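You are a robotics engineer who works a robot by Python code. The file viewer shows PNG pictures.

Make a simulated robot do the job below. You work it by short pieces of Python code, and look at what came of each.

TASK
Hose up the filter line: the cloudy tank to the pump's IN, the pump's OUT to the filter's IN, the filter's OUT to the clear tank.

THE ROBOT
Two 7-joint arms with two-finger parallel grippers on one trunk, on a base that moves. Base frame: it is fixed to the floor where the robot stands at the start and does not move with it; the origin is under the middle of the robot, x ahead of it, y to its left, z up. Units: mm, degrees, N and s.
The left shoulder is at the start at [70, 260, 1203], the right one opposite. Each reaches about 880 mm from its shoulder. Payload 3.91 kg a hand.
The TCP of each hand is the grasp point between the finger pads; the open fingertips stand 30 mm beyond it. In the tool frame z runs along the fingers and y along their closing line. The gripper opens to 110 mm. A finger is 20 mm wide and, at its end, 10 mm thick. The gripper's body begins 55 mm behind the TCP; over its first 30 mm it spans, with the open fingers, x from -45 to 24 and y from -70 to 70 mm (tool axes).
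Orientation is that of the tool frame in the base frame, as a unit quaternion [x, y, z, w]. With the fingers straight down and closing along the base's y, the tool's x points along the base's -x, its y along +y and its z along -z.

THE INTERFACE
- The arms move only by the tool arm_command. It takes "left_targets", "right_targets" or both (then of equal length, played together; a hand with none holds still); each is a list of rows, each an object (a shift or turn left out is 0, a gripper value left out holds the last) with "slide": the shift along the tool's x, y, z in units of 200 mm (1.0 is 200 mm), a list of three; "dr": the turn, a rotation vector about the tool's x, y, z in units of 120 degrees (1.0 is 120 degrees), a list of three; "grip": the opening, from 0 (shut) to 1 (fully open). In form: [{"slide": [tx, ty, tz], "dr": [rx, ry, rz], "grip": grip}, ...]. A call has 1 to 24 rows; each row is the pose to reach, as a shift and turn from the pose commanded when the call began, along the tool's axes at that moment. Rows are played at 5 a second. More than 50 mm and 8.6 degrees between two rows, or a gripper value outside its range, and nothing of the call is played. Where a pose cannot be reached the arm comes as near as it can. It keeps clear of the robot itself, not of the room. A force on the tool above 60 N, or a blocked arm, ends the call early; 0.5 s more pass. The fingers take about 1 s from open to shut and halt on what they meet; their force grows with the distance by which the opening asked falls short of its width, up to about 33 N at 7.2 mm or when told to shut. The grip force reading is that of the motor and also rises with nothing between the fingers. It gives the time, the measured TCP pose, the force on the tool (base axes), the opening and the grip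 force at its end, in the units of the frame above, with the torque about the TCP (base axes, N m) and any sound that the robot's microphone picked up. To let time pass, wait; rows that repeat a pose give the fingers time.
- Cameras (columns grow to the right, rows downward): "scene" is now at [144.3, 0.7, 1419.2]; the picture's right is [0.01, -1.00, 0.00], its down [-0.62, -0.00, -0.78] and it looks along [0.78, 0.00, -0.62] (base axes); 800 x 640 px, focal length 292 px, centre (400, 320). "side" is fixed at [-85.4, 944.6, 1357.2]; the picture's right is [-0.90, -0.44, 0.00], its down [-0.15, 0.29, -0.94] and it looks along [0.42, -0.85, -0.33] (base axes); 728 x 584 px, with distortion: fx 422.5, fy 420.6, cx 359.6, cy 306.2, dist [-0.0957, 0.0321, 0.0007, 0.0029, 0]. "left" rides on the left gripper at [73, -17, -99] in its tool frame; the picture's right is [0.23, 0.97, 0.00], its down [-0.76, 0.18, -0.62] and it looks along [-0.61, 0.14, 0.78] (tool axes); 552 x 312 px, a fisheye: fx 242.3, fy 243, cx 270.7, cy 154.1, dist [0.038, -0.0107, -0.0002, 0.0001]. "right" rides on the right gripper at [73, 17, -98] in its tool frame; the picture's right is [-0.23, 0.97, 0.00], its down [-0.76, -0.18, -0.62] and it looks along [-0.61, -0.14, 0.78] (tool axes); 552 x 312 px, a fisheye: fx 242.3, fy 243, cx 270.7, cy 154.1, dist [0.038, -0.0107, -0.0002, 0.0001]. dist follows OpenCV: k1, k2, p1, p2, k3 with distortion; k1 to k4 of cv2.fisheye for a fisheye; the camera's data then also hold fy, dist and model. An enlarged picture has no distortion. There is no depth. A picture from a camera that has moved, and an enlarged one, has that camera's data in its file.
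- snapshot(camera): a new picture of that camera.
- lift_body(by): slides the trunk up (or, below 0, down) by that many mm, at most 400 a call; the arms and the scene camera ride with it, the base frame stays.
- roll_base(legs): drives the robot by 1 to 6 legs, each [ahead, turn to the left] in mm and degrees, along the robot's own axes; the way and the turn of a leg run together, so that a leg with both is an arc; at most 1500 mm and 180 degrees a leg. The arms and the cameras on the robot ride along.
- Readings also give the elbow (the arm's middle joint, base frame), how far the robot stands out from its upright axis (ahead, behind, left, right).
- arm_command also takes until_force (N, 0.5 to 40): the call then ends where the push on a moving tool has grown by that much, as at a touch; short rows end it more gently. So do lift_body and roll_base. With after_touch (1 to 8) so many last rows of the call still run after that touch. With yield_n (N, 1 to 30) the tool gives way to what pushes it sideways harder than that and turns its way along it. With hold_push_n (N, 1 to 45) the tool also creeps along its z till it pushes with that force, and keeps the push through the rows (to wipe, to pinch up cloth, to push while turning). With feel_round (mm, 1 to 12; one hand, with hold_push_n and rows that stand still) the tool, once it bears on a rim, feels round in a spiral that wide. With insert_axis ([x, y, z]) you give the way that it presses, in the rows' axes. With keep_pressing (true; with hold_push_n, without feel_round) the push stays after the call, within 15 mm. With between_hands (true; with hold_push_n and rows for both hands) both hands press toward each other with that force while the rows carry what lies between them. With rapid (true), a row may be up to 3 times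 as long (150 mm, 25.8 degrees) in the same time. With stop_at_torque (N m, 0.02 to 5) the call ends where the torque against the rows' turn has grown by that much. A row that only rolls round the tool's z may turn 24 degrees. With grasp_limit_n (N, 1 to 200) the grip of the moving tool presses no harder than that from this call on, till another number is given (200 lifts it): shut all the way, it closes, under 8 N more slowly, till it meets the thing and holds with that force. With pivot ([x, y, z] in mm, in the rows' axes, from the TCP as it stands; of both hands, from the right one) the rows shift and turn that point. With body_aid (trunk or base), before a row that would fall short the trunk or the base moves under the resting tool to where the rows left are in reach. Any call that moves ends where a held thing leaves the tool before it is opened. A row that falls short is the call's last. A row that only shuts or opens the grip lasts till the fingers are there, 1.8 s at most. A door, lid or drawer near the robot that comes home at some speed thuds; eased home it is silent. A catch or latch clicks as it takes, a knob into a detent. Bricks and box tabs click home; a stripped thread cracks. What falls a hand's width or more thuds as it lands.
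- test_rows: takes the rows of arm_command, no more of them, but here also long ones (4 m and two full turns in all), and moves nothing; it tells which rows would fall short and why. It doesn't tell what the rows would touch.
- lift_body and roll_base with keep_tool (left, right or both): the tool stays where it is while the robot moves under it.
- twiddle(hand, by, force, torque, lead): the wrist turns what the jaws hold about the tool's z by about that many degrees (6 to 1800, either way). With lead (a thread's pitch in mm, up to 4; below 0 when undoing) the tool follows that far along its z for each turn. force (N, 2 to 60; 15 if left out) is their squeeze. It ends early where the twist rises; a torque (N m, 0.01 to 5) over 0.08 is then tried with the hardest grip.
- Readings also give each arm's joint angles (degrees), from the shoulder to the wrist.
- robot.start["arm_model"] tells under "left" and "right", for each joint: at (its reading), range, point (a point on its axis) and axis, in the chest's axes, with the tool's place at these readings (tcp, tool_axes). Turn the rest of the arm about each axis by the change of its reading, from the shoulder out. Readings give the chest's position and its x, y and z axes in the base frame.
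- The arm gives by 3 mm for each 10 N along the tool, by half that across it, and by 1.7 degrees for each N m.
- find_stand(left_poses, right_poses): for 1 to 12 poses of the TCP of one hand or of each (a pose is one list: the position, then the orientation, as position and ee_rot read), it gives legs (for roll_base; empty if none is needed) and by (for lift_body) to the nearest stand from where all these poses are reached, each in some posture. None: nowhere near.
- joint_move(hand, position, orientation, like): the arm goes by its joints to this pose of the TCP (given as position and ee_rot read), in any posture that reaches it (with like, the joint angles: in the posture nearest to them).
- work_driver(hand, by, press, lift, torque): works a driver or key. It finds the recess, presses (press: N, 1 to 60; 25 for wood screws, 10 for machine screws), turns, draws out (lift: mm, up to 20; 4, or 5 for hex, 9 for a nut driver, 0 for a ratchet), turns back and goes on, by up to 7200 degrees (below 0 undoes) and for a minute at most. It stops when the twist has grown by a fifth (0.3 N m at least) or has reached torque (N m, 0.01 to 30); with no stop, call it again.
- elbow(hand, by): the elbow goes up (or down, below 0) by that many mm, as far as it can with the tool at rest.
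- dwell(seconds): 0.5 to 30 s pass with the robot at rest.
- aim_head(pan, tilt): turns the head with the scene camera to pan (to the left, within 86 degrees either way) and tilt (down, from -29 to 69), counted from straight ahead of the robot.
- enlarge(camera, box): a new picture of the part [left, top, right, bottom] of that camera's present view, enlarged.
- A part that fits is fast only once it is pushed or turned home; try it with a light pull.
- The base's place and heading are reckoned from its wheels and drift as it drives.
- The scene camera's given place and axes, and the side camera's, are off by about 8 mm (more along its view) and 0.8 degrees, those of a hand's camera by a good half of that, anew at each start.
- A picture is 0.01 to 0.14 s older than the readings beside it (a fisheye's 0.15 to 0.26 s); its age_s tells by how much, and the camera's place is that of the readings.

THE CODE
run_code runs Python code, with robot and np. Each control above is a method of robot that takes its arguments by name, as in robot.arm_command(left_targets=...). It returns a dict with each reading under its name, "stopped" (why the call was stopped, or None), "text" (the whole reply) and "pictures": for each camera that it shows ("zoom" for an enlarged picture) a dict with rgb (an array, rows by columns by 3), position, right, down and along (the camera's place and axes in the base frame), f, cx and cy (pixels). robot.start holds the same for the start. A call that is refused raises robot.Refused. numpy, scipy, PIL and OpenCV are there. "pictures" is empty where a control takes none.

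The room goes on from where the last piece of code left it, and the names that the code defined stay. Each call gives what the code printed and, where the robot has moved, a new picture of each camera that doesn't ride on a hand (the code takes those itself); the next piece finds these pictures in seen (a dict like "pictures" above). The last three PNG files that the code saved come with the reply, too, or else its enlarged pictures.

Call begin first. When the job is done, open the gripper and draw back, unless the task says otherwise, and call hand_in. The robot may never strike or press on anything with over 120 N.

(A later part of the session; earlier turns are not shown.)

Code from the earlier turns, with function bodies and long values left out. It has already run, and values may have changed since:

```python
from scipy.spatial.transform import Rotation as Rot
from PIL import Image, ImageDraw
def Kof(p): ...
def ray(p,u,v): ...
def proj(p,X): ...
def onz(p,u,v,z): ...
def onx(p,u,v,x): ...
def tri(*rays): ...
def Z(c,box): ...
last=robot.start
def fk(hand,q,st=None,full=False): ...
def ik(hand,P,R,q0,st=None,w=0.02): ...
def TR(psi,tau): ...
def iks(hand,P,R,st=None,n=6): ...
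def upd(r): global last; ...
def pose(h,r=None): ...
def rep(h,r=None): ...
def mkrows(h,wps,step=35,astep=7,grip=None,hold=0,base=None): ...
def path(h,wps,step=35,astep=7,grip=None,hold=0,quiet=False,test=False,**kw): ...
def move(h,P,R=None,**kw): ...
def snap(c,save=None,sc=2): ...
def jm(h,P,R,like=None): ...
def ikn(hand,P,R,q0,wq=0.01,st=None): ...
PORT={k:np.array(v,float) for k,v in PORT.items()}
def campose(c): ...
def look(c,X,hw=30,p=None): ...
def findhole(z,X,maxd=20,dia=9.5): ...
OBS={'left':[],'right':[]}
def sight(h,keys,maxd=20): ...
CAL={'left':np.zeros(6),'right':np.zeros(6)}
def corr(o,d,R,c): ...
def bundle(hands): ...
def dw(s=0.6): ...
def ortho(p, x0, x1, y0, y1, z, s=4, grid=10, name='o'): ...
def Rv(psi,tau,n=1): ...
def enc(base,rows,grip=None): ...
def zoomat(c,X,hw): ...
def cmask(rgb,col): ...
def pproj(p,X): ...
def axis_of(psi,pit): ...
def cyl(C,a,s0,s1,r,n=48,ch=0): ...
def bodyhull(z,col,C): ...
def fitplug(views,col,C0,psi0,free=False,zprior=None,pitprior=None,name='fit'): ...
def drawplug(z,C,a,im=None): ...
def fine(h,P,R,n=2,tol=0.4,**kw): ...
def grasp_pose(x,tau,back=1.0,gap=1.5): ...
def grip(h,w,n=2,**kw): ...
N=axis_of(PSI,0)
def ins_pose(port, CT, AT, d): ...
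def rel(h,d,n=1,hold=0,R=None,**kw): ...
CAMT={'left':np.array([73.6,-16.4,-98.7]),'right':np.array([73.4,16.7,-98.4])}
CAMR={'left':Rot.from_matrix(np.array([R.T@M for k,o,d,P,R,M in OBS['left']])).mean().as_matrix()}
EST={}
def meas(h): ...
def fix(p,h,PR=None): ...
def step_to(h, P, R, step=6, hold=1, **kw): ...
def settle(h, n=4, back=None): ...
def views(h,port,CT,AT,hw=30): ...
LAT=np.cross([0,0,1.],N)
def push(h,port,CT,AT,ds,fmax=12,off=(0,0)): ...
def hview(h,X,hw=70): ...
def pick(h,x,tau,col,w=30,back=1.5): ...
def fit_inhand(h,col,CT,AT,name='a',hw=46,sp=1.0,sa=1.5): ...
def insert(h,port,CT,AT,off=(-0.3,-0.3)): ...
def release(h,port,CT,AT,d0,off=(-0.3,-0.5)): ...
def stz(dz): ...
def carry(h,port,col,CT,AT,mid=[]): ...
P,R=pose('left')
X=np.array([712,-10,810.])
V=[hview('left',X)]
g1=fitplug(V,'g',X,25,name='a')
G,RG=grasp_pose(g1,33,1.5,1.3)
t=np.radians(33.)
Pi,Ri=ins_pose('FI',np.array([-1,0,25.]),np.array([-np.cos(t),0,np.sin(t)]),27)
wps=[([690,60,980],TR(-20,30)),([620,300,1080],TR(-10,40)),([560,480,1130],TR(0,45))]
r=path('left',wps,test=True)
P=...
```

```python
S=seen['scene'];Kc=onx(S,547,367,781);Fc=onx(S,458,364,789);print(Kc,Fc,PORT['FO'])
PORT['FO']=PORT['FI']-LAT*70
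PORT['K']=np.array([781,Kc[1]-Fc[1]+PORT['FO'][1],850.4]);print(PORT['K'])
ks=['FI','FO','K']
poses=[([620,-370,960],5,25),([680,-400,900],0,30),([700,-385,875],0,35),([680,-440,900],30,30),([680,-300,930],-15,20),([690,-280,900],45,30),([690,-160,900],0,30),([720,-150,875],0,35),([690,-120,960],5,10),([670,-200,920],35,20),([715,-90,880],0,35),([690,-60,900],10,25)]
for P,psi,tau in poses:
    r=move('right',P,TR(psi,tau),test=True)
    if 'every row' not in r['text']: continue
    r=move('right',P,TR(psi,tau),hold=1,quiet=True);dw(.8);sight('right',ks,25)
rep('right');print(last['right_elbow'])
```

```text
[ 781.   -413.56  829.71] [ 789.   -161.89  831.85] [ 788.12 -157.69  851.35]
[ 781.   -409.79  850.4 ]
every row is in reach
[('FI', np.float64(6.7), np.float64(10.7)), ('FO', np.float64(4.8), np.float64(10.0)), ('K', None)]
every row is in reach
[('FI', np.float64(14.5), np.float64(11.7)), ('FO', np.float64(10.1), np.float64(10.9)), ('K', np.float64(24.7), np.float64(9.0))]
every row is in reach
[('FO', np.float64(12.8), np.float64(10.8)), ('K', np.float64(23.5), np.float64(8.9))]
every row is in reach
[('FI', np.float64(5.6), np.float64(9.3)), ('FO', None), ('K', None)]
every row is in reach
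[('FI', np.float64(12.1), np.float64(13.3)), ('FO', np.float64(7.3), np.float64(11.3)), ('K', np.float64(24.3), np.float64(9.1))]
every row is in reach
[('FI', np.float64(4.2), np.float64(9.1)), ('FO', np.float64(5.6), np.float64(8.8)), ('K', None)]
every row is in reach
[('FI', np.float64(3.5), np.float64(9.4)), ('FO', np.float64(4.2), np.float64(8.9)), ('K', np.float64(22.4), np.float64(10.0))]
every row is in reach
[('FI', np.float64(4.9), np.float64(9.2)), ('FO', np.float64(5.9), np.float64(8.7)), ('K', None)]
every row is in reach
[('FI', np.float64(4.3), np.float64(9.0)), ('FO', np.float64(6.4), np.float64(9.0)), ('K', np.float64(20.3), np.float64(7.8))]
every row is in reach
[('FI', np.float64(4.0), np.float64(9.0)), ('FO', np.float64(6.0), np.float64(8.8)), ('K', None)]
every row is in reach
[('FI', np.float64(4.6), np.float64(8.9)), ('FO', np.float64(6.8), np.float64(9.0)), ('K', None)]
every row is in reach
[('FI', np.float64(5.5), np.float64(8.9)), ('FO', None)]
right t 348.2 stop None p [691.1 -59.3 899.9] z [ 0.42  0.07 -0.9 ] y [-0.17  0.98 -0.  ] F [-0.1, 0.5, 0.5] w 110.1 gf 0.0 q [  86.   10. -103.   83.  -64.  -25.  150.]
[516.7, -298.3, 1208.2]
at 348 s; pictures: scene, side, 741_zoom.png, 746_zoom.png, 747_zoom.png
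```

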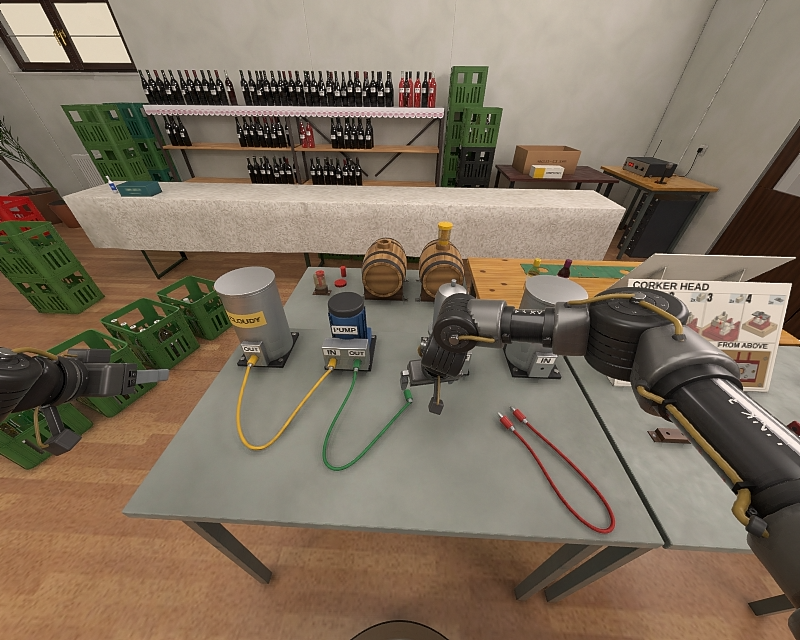

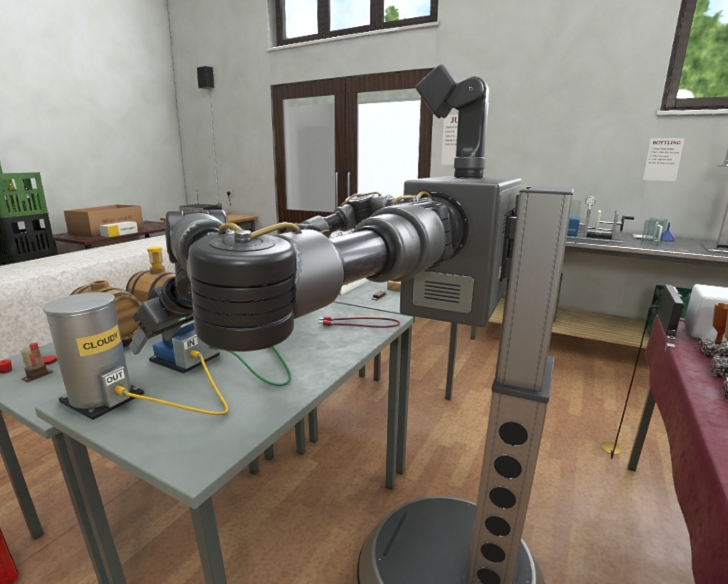

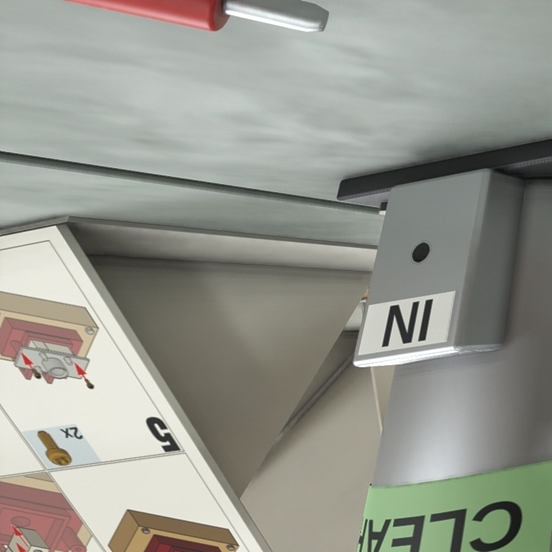

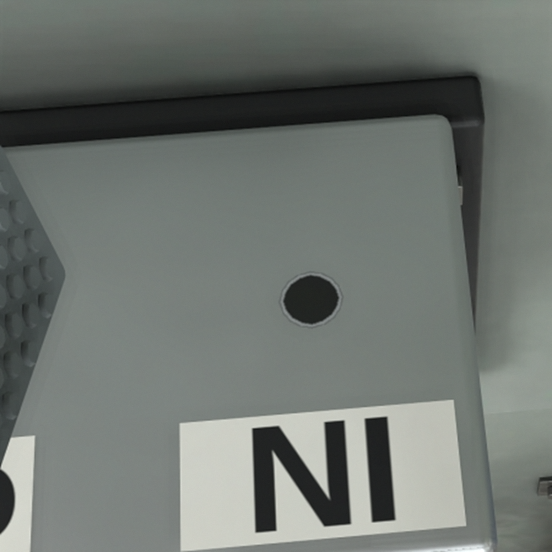

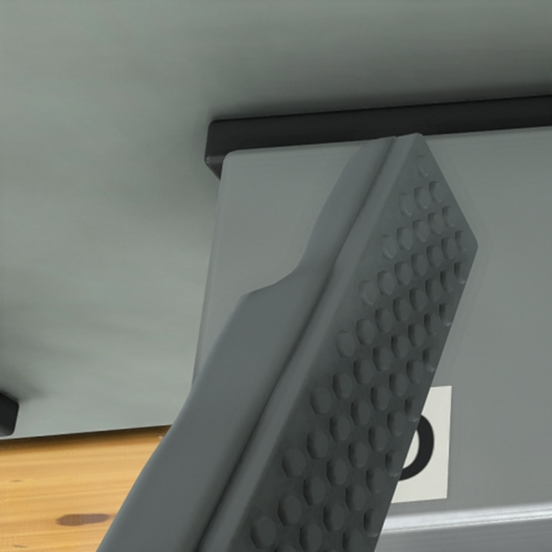

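```python
print(np.array([R.T@(o-P) for k,o,d,P,R,_ in OBS['right']]).mean(0))
CAMR['right']=Rot.from_matrix(np.array([R.T@M for k,o,d,P,R,M in OBS['right']])).mean().as_matrix()
OBS['right']=[(k,(o+P+R@CAMT['right'])/2,d,P,R,M) for k,o,d,P,R,M in OBS['right']]
bundle(['left','right'])
print({k:((v-PORT['PI'])@N).round(1) for k,v in PORT.items()})
```

```text
[ 72.89  17.13 -98.37]
left [ 2.83 -3.92 -0.49 -0.24 -0.1  -0.02] [0.79 0.62 0.96 0.07 0.13 0.07]
right [10.13 -2.37 -8.48  0.06  0.05 -0.14] [0.97 0.97 1.14 0.13 0.17 0.11]
C [810.51 431.66 850.62] [0.74 0.62 0.96]
FI [791.11 -88.2  851.09] [0.61 0.64 0.94]
FO [ 788.46 -158.2   851.23] [0.53 0.64 0.96]
K [ 761.45 -387.67  856.81] [1.59 0.81 1.33]
PI [802.1  202.28 850.71] [0.47 0.58 0.96]
PO [799.79 132.29 850.84] [0.51 0.63 0.97]
[('C', 0.3), ('PI', 0.8), ('C', 0.4), ('PI', 0.5), ('C', 0.2), ('PI', 0.4), ('PI', 2.3), ('FI', 2.3), ('C', 0.5), ('PI', 0.4), ('PO', 0.3), ('C', 0.9), ('PI', 1.2), ('PO', 1.2), ('C', 0.4), ('PI', 0.4), ('PO', 0.2), ('FI', 1.1), ('PI', 0.6), ('PI', 1.2), ('PO', 1.2), ('FI', 1.0), ('FO', 0.7), ('PI', 0.4), ('PO', 0.5), ('FI', 0.6), ('FO', 0.2), ('PI', 0.1), ('PO', 0.5), ('FI', 0.8), ('FO', 0.8), ('PI', 0.4), ('PO', 0.1), ('FI', 0.3), ('FO', 0.3), ('PI', 0.9), ('FI', 1.4), ('C', 0.6), ('PI', 0.1), ('PO', 0.3), ('PI', 0.3), ('C', 1.3), ('C', 0.2), ('PI', 0.5), ('PO', 0.5)]
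[('FI', 0.2), ('FO', 0.3), ('FI', 1.3), ('FO', 1.0), ('K', 2.0), ('FO', 0.9), ('K', 0.6), ('FI', 1.0), ('FI', 0.7), ('FO', 0.5), ('K', 9.9), ('FI', 0.3), ('FO', 0.1), ('FI', 0.2), ('FO', 0.2), ('K', 17.6), ('FI', 0.6), ('FO', 0.5), ('FI', 0.2), ('FO', 0.3), ('K', 1.4), ('FI', 0.6), ('FO', 0.6), ('FI', 0.1), ('FO', 0.2), ('FI', 1.0)]
{'C': np.float64(0.6), 'PI': np.float64(0.0), 'PO': np.float64(0.1), 'FI': np.float64(-1.1), 'FO': np.float64(-1.4), 'K': np.float64(-20.6)}
at 348 s; pictures: none, as the robot has not moved
```

```python
KO=[o for o in OBS['right'] if o[0]=='K'];OBS['right']=[o for o in OBS['right'] if o[0]!='K']
bundle(['left','right'])
for k,o,d,P,R,_ in KO:
    oo,dd=corr(o,d,R,CAL['right']);t=((PORT['FO']-oo)@N)/(dd@N);print(oo+t*dd)
print({k:((v-PORT['PI'])@N).round(1) for k,v in PORT.items()})
X=g1[:3]
move('right',[690,-25,900],TR(10,22),grip=60)
V=[hview('right',X)]
move('right',[700,-35,895],TR(70,22))
V.append(hview('right',X))
g1r=fitplug(V,'g',X,14,name='a');print(g1)
```

```text
left [ 2.8  -3.92 -0.51 -0.24 -0.1  -0.03] [0.79 0.62 0.96 0.07 0.13 0.07]
right [ 9.89 -2.46 -8.52 -0.03  0.11 -0.06] [0.99 1.01 1.14 0.14 0.18 0.11]
C [810.51 431.68 850.65] [0.74 0.62 0.96]
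FI [791.2  -88.21 851.1 ] [0.6  0.65 0.93]
FO [ 788.48 -158.2   851.23] [0.53 0.65 0.95]
PI [802.11 202.29 850.74] [0.47 0.58 0.96]
PO [799.8  132.3  850.87] [0.51 0.63 0.97]
[('C', 0.3), ('PI', 0.8), ('C', 0.4), ('PI', 0.5), ('C', 0.2), ('PI', 0.4), ('PI', 2.3), ('FI', 2.3), ('C', 0.5), ('PI', 0.4), ('PO', 0.3), ('C', 0.9), ('PI', 1.2), ('PO', 1.2), ('C', 0.4), ('PI', 0.4), ('PO', 0.2), ('FI', 1.1), ('PI', 0.6), ('PI', 1.2), ('PO', 1.2), ('FI', 1.0), ('FO', 0.6), ('PI', 0.5), ('PO', 0.5), ('FI', 0.6), ('FO', 0.2), ('PI', 0.1), ('PO', 0.5), ('FI', 0.8), ('FO', 0.8), ('PI', 0.4), ('PO', 0.1), ('FI', 0.2), ('FO', 0.3), ('PI', 0.9), ('FI', 1.4), ('C', 0.6), ('PI', 0.1), ('PO', 0.3), ('PI', 0.3), ('C', 1.3), ('C', 0.2), ('PI', 0.5), ('PO', 0.5)]
[('FI', 0.3), ('FO', 0.4), ('FI', 0.8), ('FO', 0.7), ('FO', 1.1), ('FI', 1.2), ('FI', 0.4), ('FO', 0.3), ('FI', 0.3), ('FO', 0.0), ('FI', 0.2), ('FO', 0.2), ('FI', 0.6), ('FO', 0.5), ('FI', 0.0), ('FO', 0.2), ('FI', 0.7), ('FO', 0.8), ('FI', 0.0), ('FO', 0.1), ('FI', 0.8)]
[ 780.64 -388.33  850.5 ]
[ 780.6  -389.53  851.38]
[ 780.63 -388.72  850.35]
[ 779.53 -420.89  825.18]
[ 779.63 -418.12  833.04]
{'C': np.float64(0.6), 'PI': np.float64(0.0), 'PO': np.float64(0.1), 'FI': np.float64(-1.0), 'FO': np.float64(-1.4), 'K': np.float64(-20.6)}
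right t 349.6 stop None p [690.  -27.4 900. ] z [ 0.37  0.07 -0.93] y [-0.17  0.99  0.  ] F [-0.1, 0.1, 0.7] w 59.4 gf 0.0 q [  86.    4. -103.   76.  -66.  -20.  150.]
right t 352.6 stop None p [699.4 -32.8 894.4] z [ 0.13  0.35 -0.93] y [-0.94  0.34 -0.  ] F [-1.0, 0.1, -0.4] w 59.4 gf 0.1 q [  89.   10. -112.   70.  -47.    9.   85.]
plug [713.46 -13.6  812.2   15.31  -1.99] med res 0.14869791117880293
[714.55 -12.43 809.68  13.73  -1.66]
at 353 s; pictures: scene, side, a.png
```

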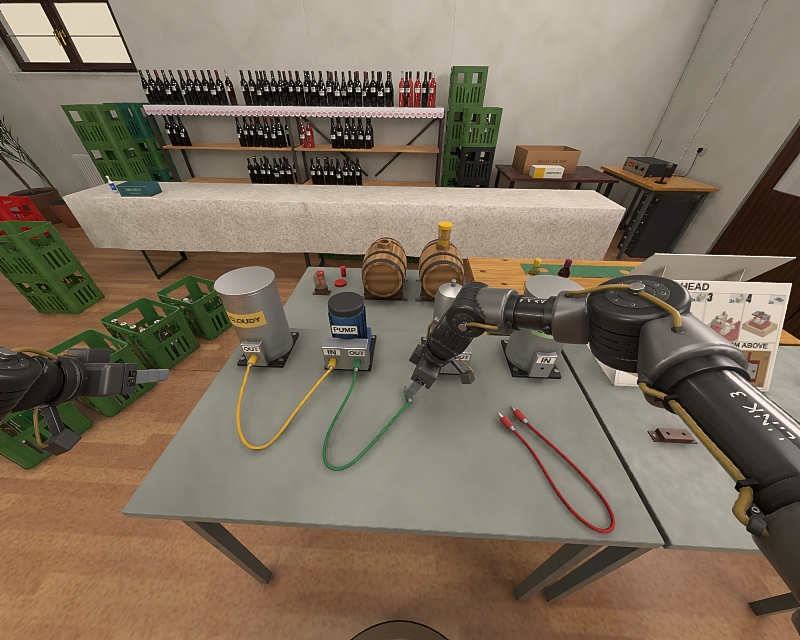

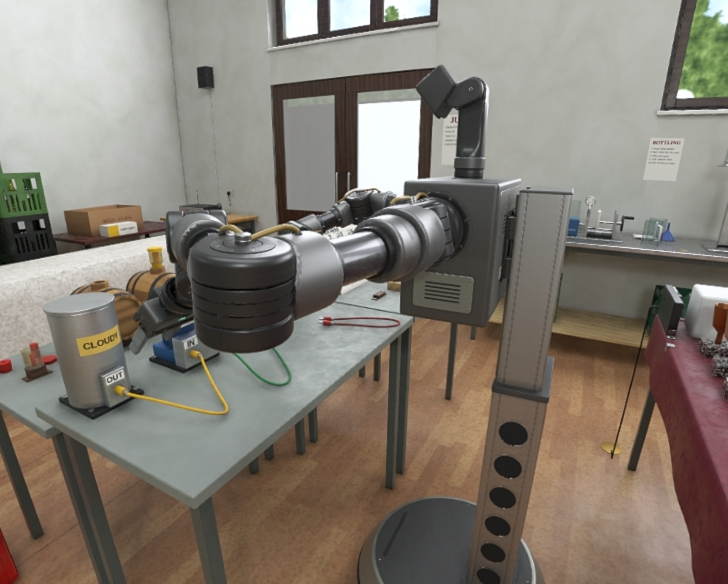

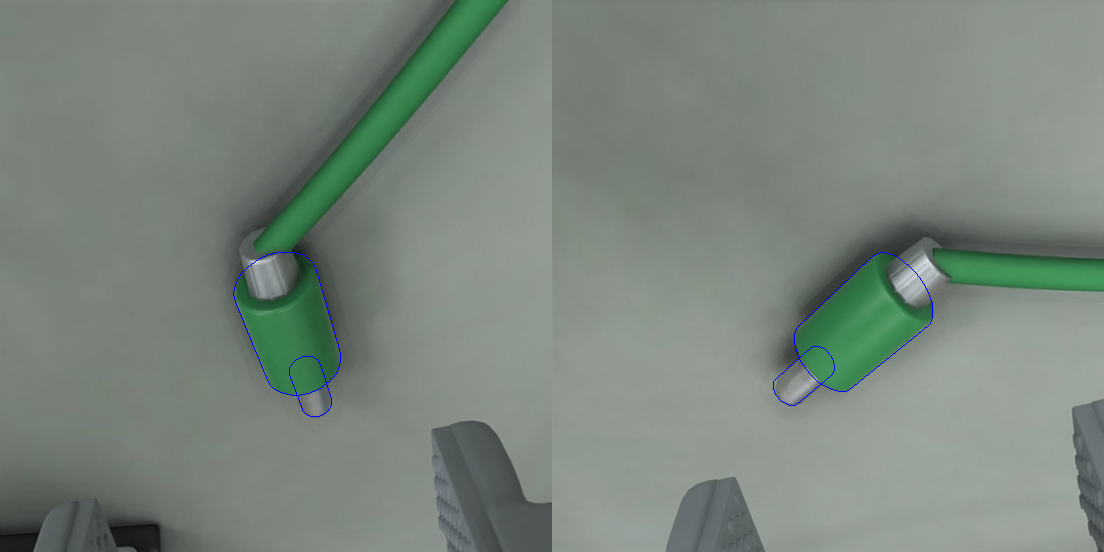

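```python
PORT['K']=np.array([780.6,-388.6,850.9])
gx=np.array([714.3,-12.9,809.5,14.5,-0.8])
res=pick('right',gx,32,'g')
```

```text
G [699.82 -16.65 831.04]
every row is in reach
right t 356.0 stop None p [699.1 -17.5 859.3] z [ 0.51  0.13 -0.85] y [-0.26  0.97 -0.  ] F [-0.2, -1.2, -0.2] w 30.5 gf 0.1 q [  80.    6. -105.   78.  -53.  -32.  140.]
est [699.63 -17.03 858.95] sd [0.64 0.13 0.32]
plug [715.47 -12.32 809.51  15.85   1.38] med res 0.08363698923932551
right t 362.4 stop None p [701.4 -17.6 830.2] z [ 0.51  0.13 -0.85] y [-0.26  0.97 -0.  ] F [1.0, 0.4, 0.8] w 30.2 gf 0.0 q [  77.    6. -106.   75.  -48.  -33.  137.]
right t 363.6 stop None p [699.9 -16.3 830.8] z [ 0.52  0.14 -0.85] y [-0.26  0.97 -0.  ] F [0.6, -0.9, 0.8] w 17.9 gf 32.8 q [  77.    6. -106.   75.  -48.  -33.  137.]
in hand [-0.41  0.21 23.72 33.43] prior [-1.27  0.   26.19] 32.8 cost 24.0 dirs 48
at 364 s; pictures: scene, side, b.png, a.png
```

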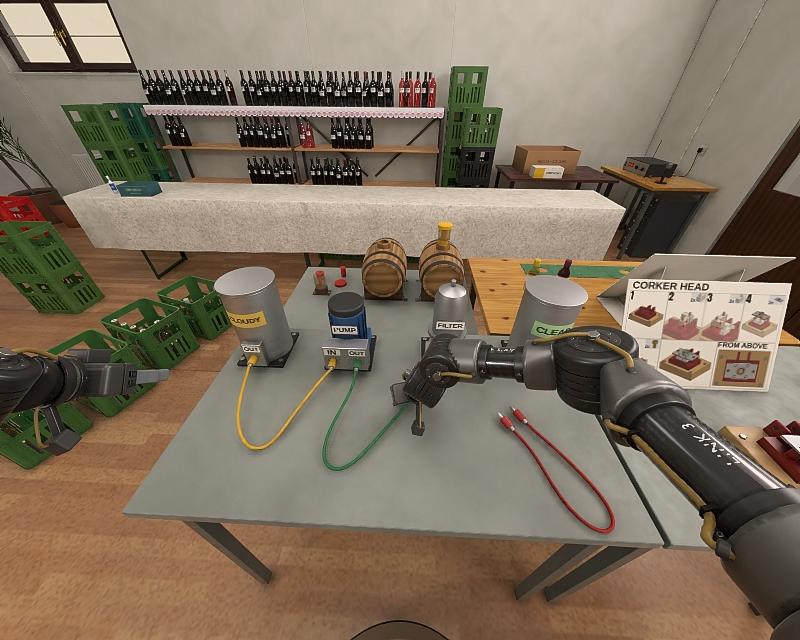

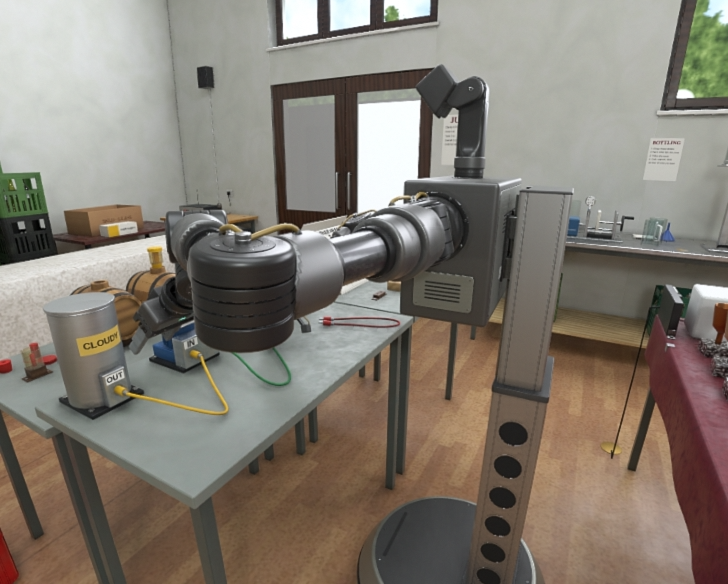

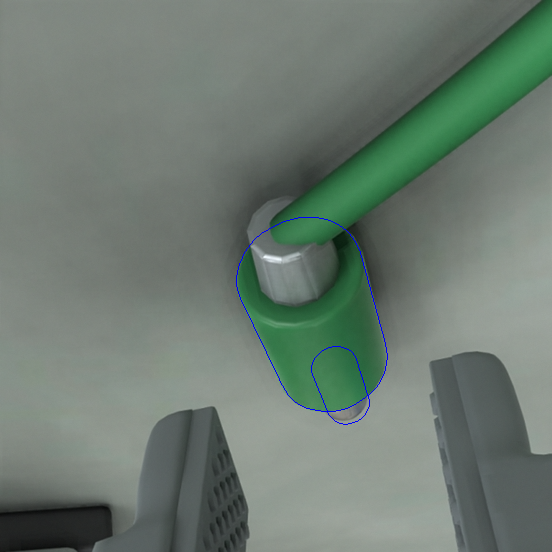

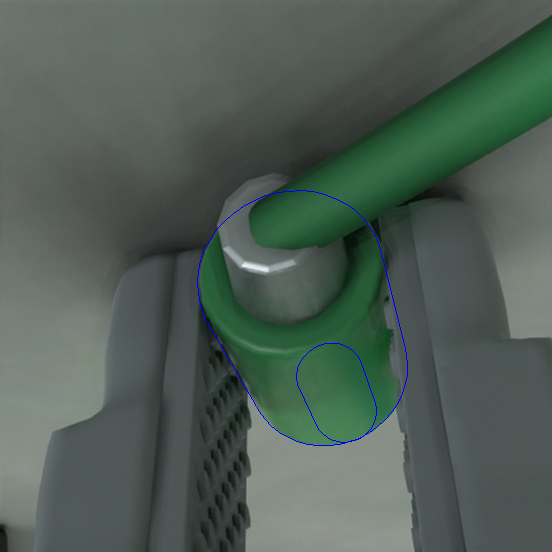

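```python
t=np.radians(33.);CT=np.array([-1.0,0,25.3]);AT=np.array([-np.cos(t),0,np.sin(t)])
CT1,AT1=carry('right','FI','g',CT,AT)
```

```text
every row is in reach
right t 366.8 stop None p [725.5 -86.1 871.6] z [ 0.54 -0.01 -0.84] y [0.03 1.   0.  ] F [0.8, 1.1, -0.1] w 17.9 gf 32.8 q [  80.   11. -102.   77.  -60.  -36.  153.]
est [726.05 -86.08 871.65] sd [0.34 0.51 0.61]
in hand [-0.25  0.28 23.62 33.04] prior [-1.   0.  25.3] 33.0 cost 21.9 dirs 46
tip depth -12.0 lateral 0.0 up 0.0
at 374 s; pictures: scene, side, a.png, v.png
```

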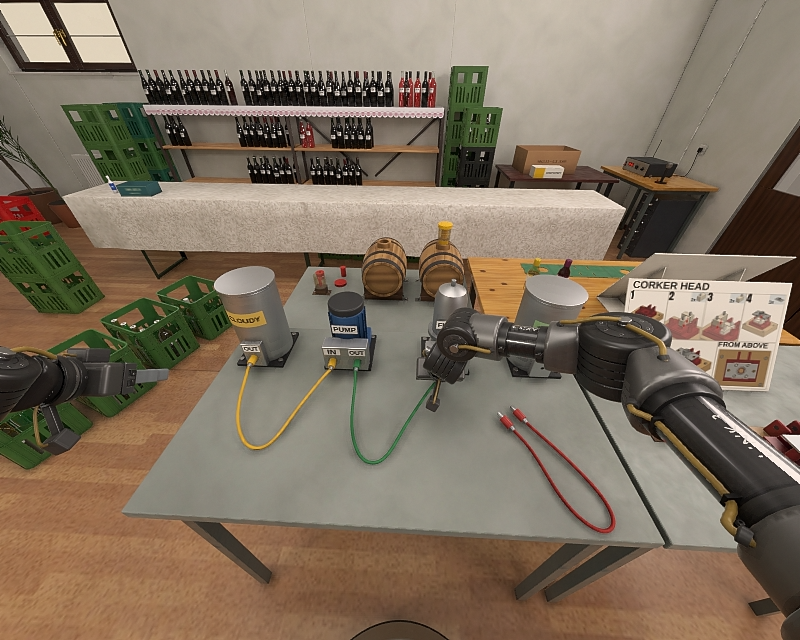

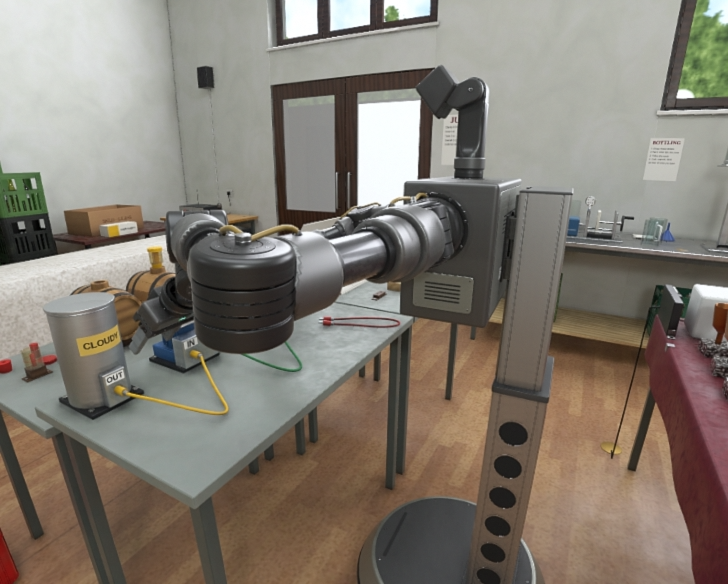

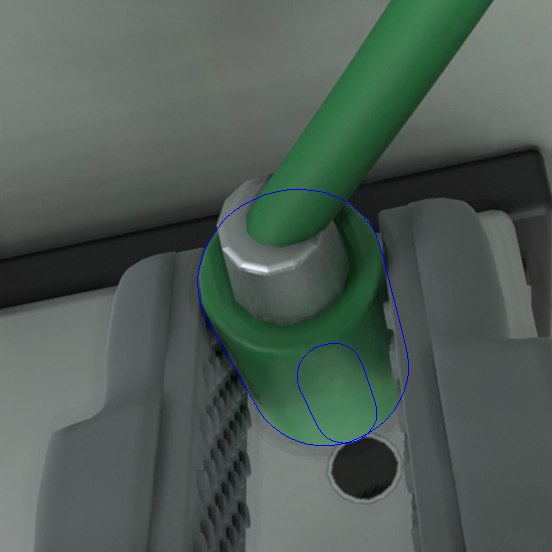

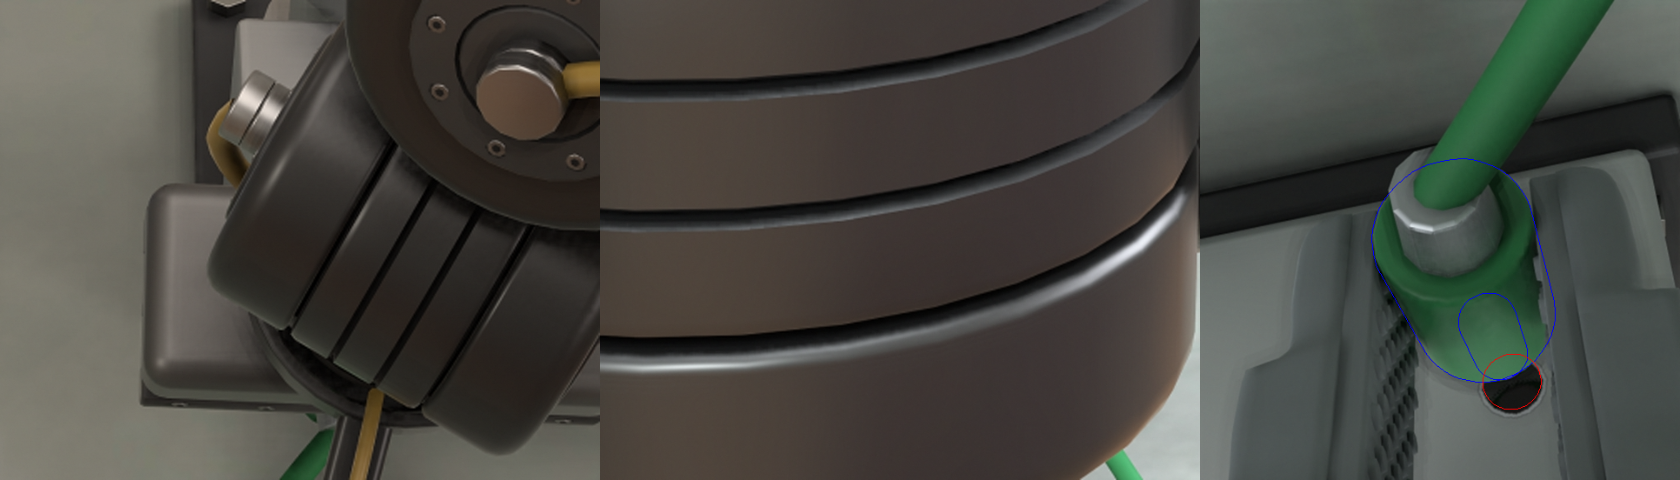

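```python
insert('right','FI',CT1,AT1,off=(0,-0.2))
views('right','FI',CT1,AT1)
```

```text
cmd -3.0 meas d -2.7 lat 0.0 up 0.2  F ax 0.2 lat 0.1 z -0.1 [-0.04, 0.0, 0.01] 17.9 None []
cmd 0.0 meas d -0.7 lat 0.5 up -0.9  F ax -0.7 lat 0.3 z -0.1 [-0.02, 0.02, 0.02] 17.9 None []
cmd 2.0 meas d 2.7 lat -0.3 up -0.2  F ax 0.0 lat 0.4 z -0.3 [0.02, -0.01, 0.02] 17.9 None []
cmd 4.0 meas d 4.4 lat -0.5 up -0.6  F ax -1.4 lat -1.0 z 0.6 [0.02, -0.03, -0.04] 17.9 None []
cmd 6.0 meas d 5.1 lat -0.8 up -0.6  F ax -3.5 lat -1.5 z 0.2 [-0.03, 0.06, -0.09] 17.9 None []
cmd 8.0 meas d 6.0 lat -0.6 up -0.5  F ax -5.0 lat -1.6 z 0.4 [-0.02, 0.1, -0.07] 17.9 None []
cmd 10.0 meas d 8.7 lat 0.4 up 0.2  F ax -3.5 lat -1.5 z 0.4 [-0.03, 0.0, -0.08] 17.9 None []
cmd 12.0 meas d 9.3 lat -0.8 up -0.2  F ax -5.1 lat -2.2 z 0.4 [-0.06, 0.08, -0.06] 17.9 None []
cmd 14.0 meas d 10.7 lat -0.2 up 0.3  F ax -7.4 lat -1.4 z 0.4 [-0.02, 0.13, -0.08] 17.9 None []
cmd 16.0 meas d 10.6 lat -0.1 up -0.3  F ax -11.3 lat -2.3 z 0.5 [-0.04, 0.23, -0.1] 17.9 None []
cmd 17.5 meas d 11.7 lat -0.2 up 0.4  F ax -12.7 lat -1.9 z 0.6 [-0.03, 0.23, -0.08] 17.9 None []
cmd 19.0 meas d 15.6 lat -0.4 up -0.5  F ax -10.3 lat -2.4 z 0.4 [-0.02, 0.24, -0.1] 17.9 None ['heard: snap']
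cmd 20.5 meas d 15.9 lat 0.5 up 0.1  F ax -10.6 lat -2.5 z 0.6 [-0.03, 0.19, -0.05] 17.9 None []
cmd 22.0 meas d 15.7 lat 0.1 up -0.1  F ax -13.2 lat -2.5 z 1.0 [-0.07, 0.26, -0.06] 17.9 None []
cmd 23.5 meas d 15.7 lat 0.1 up -0.1  F ax -17.0 lat -2.7 z 0.9 [-0.05, 0.34, -0.12] 17.9 None []
tip depth 23.5 lateral 0.0 up -0.2
at 389 s; pictures: scene, side, v.png
```

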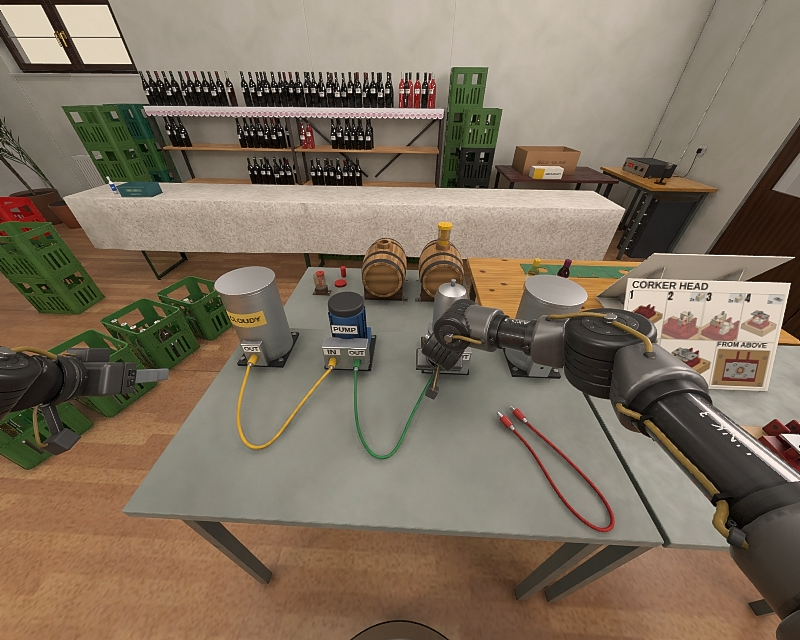

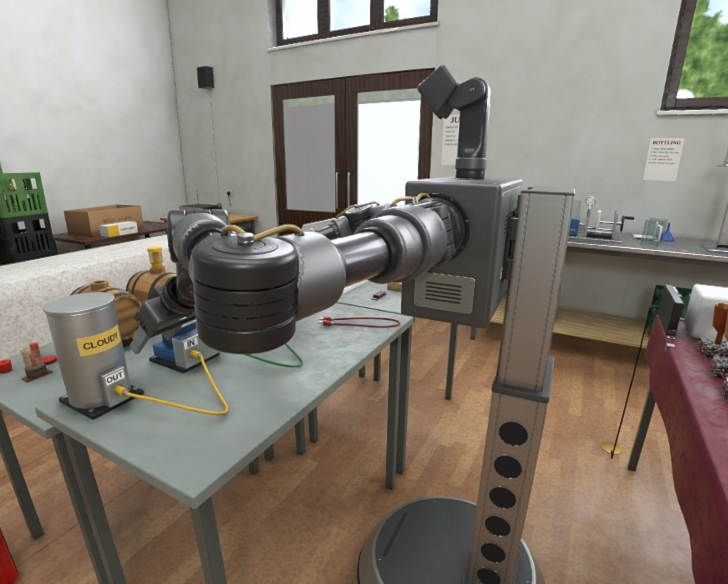

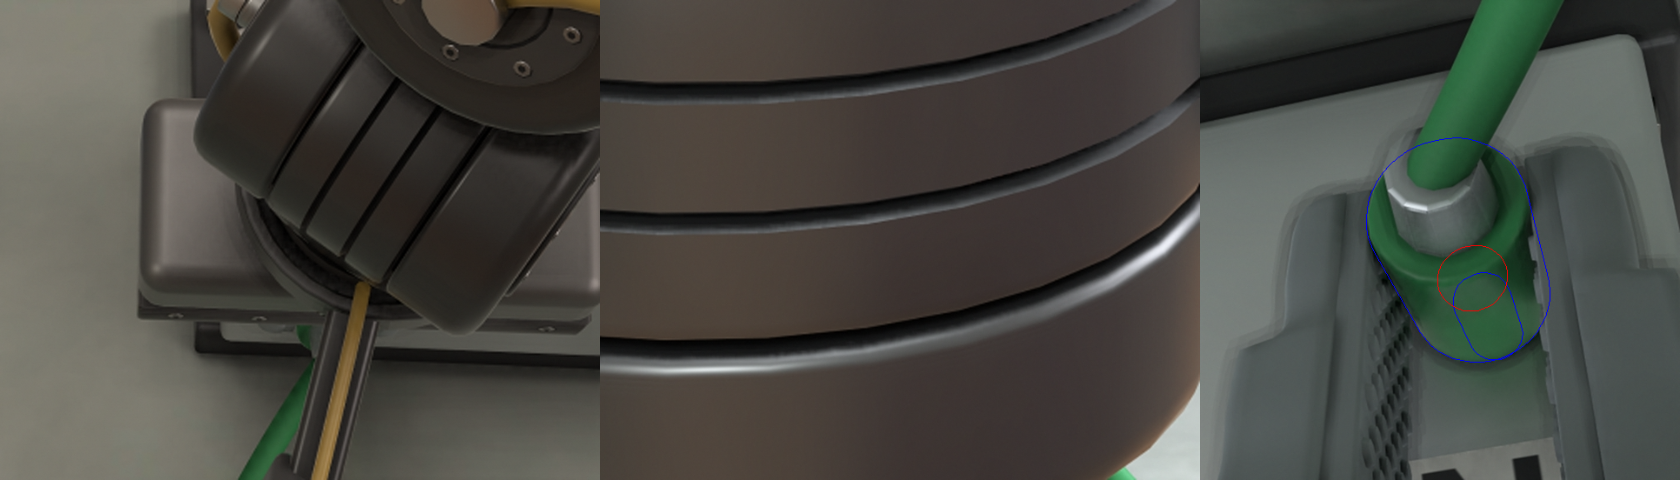

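```python
release('right','FI',CT1,AT1,15.9,off=(-0.5,-0.1))
for P,psi,tau in [([690,-300,910],-20,25),([700,-385,890],0,33),([680,-440,900],25,30)]:
    move('right',P,TR(psi,tau),grip=110,quiet=True);dw(.8);n0=len(OBS['right']);sight('right',['K','FO'],9)
    OBS['right'][n0:]=[(k,(o+P+R@CAMT['right'])/2,d,P,R,M) for k,o,d,P,R,M in OBS['right'][n0:]]
OBS['right']+=KO[:3];bundle(['left','right'])
X=np.array([640,-276,810.])
move('right',[620,-288,900],TR(30,22),grip=70)
V=[hview('right',X)]
move('right',[640,-295,895],TR(100,18))
V.append(hview('right',X))
r1=fitplug(V,'r',[629,-256,810],30,name='a');r2=fitplug(V,'r',[651,-297,810],30,name='b')
```

```text
cmd 18.9 meas d 15.2 lat -0.0 up -0.1  F ax -8.4 lat -1.9 z 0.5 [-0.04, 0.28, -0.06] 17.9 None []
cmd 15.9 meas d 15.1 lat 0.2 up 0.1  F ax -2.0 lat 0.1 z -0.4 [0.01, 0.13, 0.01] 17.9 None []
cmd 14.7 meas d 15.1 lat 0.1 up 0.2  F ax 1.6 lat -0.2 z 0.4 [0.02, 0.02, -0.03] 17.9 None []
cmd 13.7 meas d 15.1 lat 0.1 up 0.3  F ax 2.8 lat 0.1 z 0.9 [-0.05, -0.02, 0.0] 17.9 None []
cmd 15.9 meas d 15.3 lat -0.2 up 0.5  F ax 0.4 lat 1.1 z 0.8 [0.03, 0.01, 0.03] 17.9 None []
right t 394.9 stop None p [763.8 -88.9 870.7] z [ 0.55 -0.02 -0.84] y [0.04 1.   0.  ] F [0.4, -0.2, 0.3] w 32.6 gf 0.0 q [  81.    8. -103.   67.  -56.  -31.  146.]
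right t 396.3 stop None p [731.7 -87.3 908.8] z [ 0.55 -0.02 -0.84] y [0.04 1.   0.  ] F [-1.2, 0.0, -0.1] w 32.6 gf 0.0 q [  84.   11. -101.   79.  -64.  -34.  156.]
[('K', np.float64(5.3), np.float64(8.8)), ('FO', None)]
[('K', np.float64(5.5), np.float64(8.8)), ('FO', None)]
[('K', np.float64(5.5), np.float64(8.9)), ('FO', np.float64(5.7), np.float64(9.2))]
left [ 2.79 -3.87 -0.53 -0.24 -0.09 -0.03] [0.78 0.61 0.95 0.07 0.13 0.07]
right [10.14 -2.   -8.67  0.04  0.08 -0.02] [0.94 0.96 1.12 0.13 0.16 0.11]
C [810.5  431.73 850.65] [0.74 0.61 0.95]
FI [791.25 -88.12 851.09] [0.59 0.61 0.93]
FO [ 788.42 -158.13  851.27] [0.52 0.61 0.94]
K [ 779.15 -388.38  851.43] [0.77 0.68 1.03]
PI [802.11 202.35 850.75] [0.47 0.57 0.96]
PO [799.81 132.37 850.88] [0.51 0.61 0.96]
[('C', 0.3), ('PI', 0.8), ('C', 0.4), ('PI', 0.5), ('C', 0.2), ('PI', 0.4), ('PI', 2.3), ('FI', 2.4), ('C', 0.5), ('PI', 0.4), ('PO', 0.3), ('C', 0.9), ('PI', 1.2), ('PO', 1.2), ('C', 0.4), ('PI', 0.4), ('PO', 0.2), ('FI', 1.0), ('PI', 0.6), ('PI', 1.2), ('PO', 1.2), ('FI', 1.0), ('FO', 0.6), ('PI', 0.5), ('PO', 0.5), ('FI', 0.6), ('FO', 0.2), ('PI', 0.1), ('PO', 0.5), ('FI', 0.7), ('FO', 0.8), ('PI', 0.4), ('PO', 0.1), ('FI', 0.2), ('FO', 0.3), ('PI', 0.9), ('FI', 1.4), ('C', 0.6), ('PI', 0.1), ('PO', 0.3), ('PI', 0.3), ('C', 1.3), ('C', 0.2), ('PI', 0.5), ('PO', 0.5)]
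[('FI', 0.3), ('FO', 0.3), ('FI', 0.9), ('FO', 0.8), ('FO', 1.1), ('FI', 1.3), ('FI', 0.5), ('FO', 0.3), ('FI', 0.3), ('FO', 0.0), ('FI', 0.2), ('FO', 0.2), ('FI', 0.6), ('FO', 0.5), ('FI', 0.1), ('FO', 0.1), ('FI', 0.7), ('FO', 0.8), ('FI', 0.1), ('FO', 0.1), ('FI', 0.9), ('K', 0.5), ('K', 0.2), ('K', 0.2), ('FO', 0.3), ('K', 0.3), ('K', 1.0), ('K', 0.5)]
right t 404.8 stop None p [ 620.3 -287.   897.7] z [ 0.32  0.18 -0.93] y [-0.5   0.86 -0.  ] F [0.0, 0.3, -0.2] w 69.9 gf 0.0 q [  86.   49. -104.  107.  -54.  -17.  112.]
right t 408.0 stop None p [ 639.8 -295.2  894.8] z [-0.06  0.31 -0.95] y [-0.98 -0.17  0.  ] F [-0.4, 0.4, 0.0] w 69.9 gf 0.2 q [  92.   39. -116.   81.  -56.   21.   36.]
plug [ 632.78 -256.68  813.86   35.07   12.09] med res 0.35262655505183443
plug [ 654.26 -295.42  812.05   29.18    0.62] med res 0.2503605968288813
at 409 s; pictures: scene, side, a.png, b.png
```

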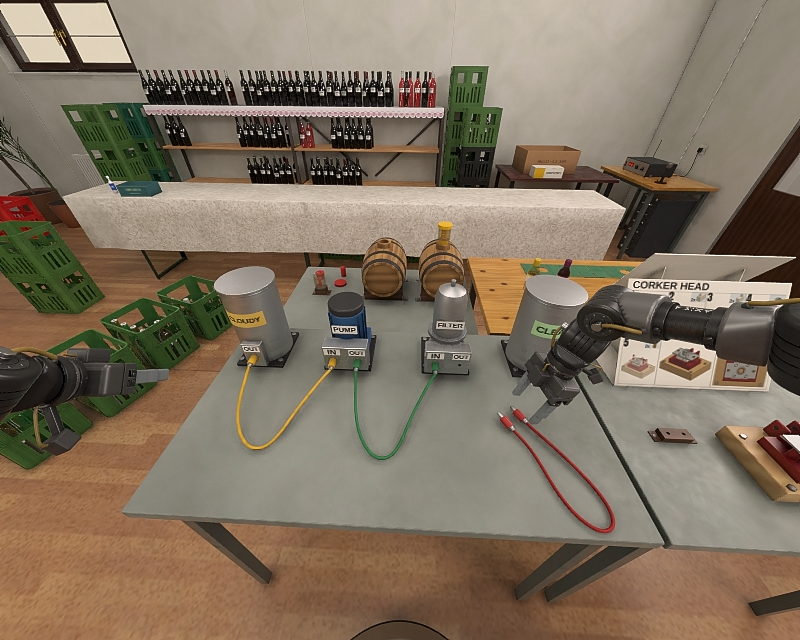

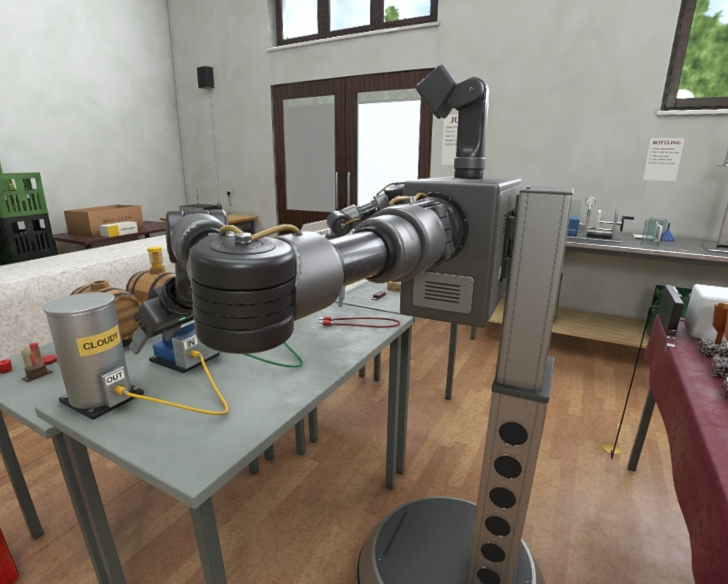

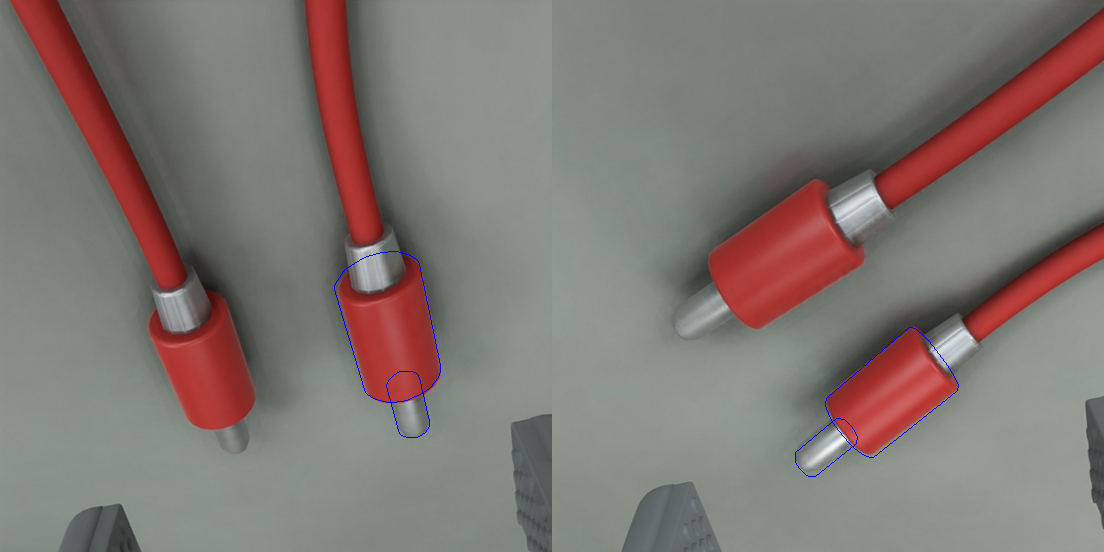

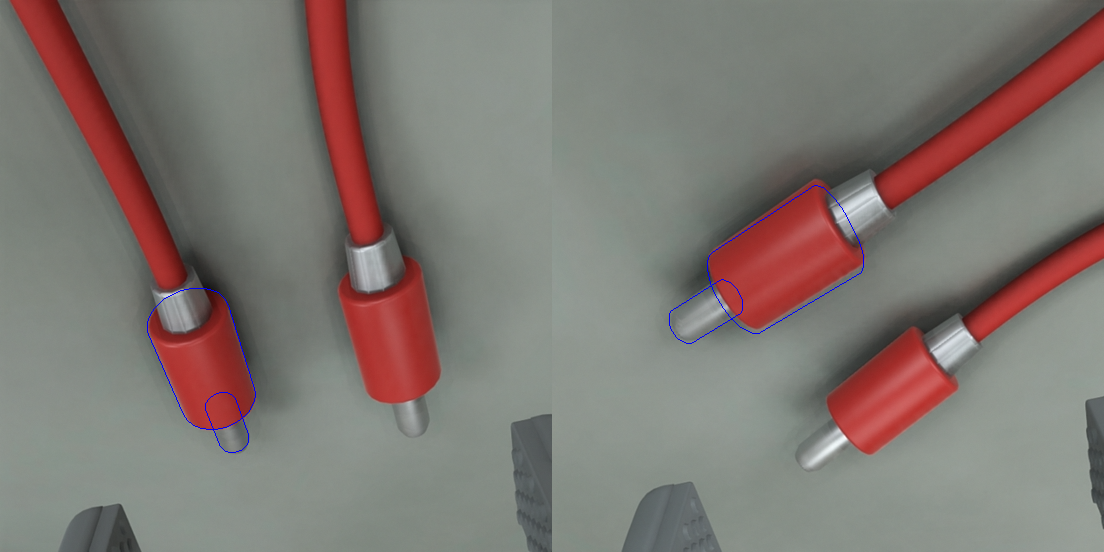

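```python
rx=np.array([633.3,-256.2,811.6,35.0,10.5])
move('right',[620,-275,895],TR(50,30),grip=29)
res=pick('right',rx,41,'r',w=29)
```

```text
right t 411.0 stop None p [ 619.3 -275.7  895.8] z [ 0.33  0.38 -0.87] y [-0.76  0.65 -0.01] F [0.2, -0.2, 0.0] w 29.6 gf 0.1 q [  83.   53. -104.  105.  -42.   -9.   86.]
G [ 619.32 -265.99  829.5 ]
every row is in reach
right t 412.5 stop None p [ 618.6 -265.5  855.5] z [ 0.53  0.38 -0.76] y [-0.58  0.82 -0.  ] F [-0.3, -0.2, -0.3] w 29.6 gf 0.0 q [  70.   55. -102.  108.  -22.  -24.   87.]
est [ 620.11 -265.36  856.38] sd [0.38 0.18 0.23]
plug [ 633.41 -256.14  813.11   34.48   10.58] med res 0.07292065603604557
right t 419.0 stop None p [ 620.  -264.9  829.3] z [ 0.54  0.38 -0.75] y [-0.57  0.82  0.  ] F [0.2, -0.2, 1.6] w 29.6 gf 0.0 q [  66.   54. -102.  105.  -18.  -24.   85.]
right t 420.2 stop None p [ 619.9 -265.   829.3] z [ 0.54  0.38 -0.75] y [-0.57  0.82  0.  ] F [0.1, 0.3, 1.2] w 17.5 gf 32.9 q [  66.   54. -102.  105.  -18.  -24.   85.]
in hand [-0.5   0.58 21.47 30.87] prior [-1.13 -0.   22.71] 30.5 cost 42.8 dirs 72
at 421 s; pictures: scene, side, b.png, a.png
```

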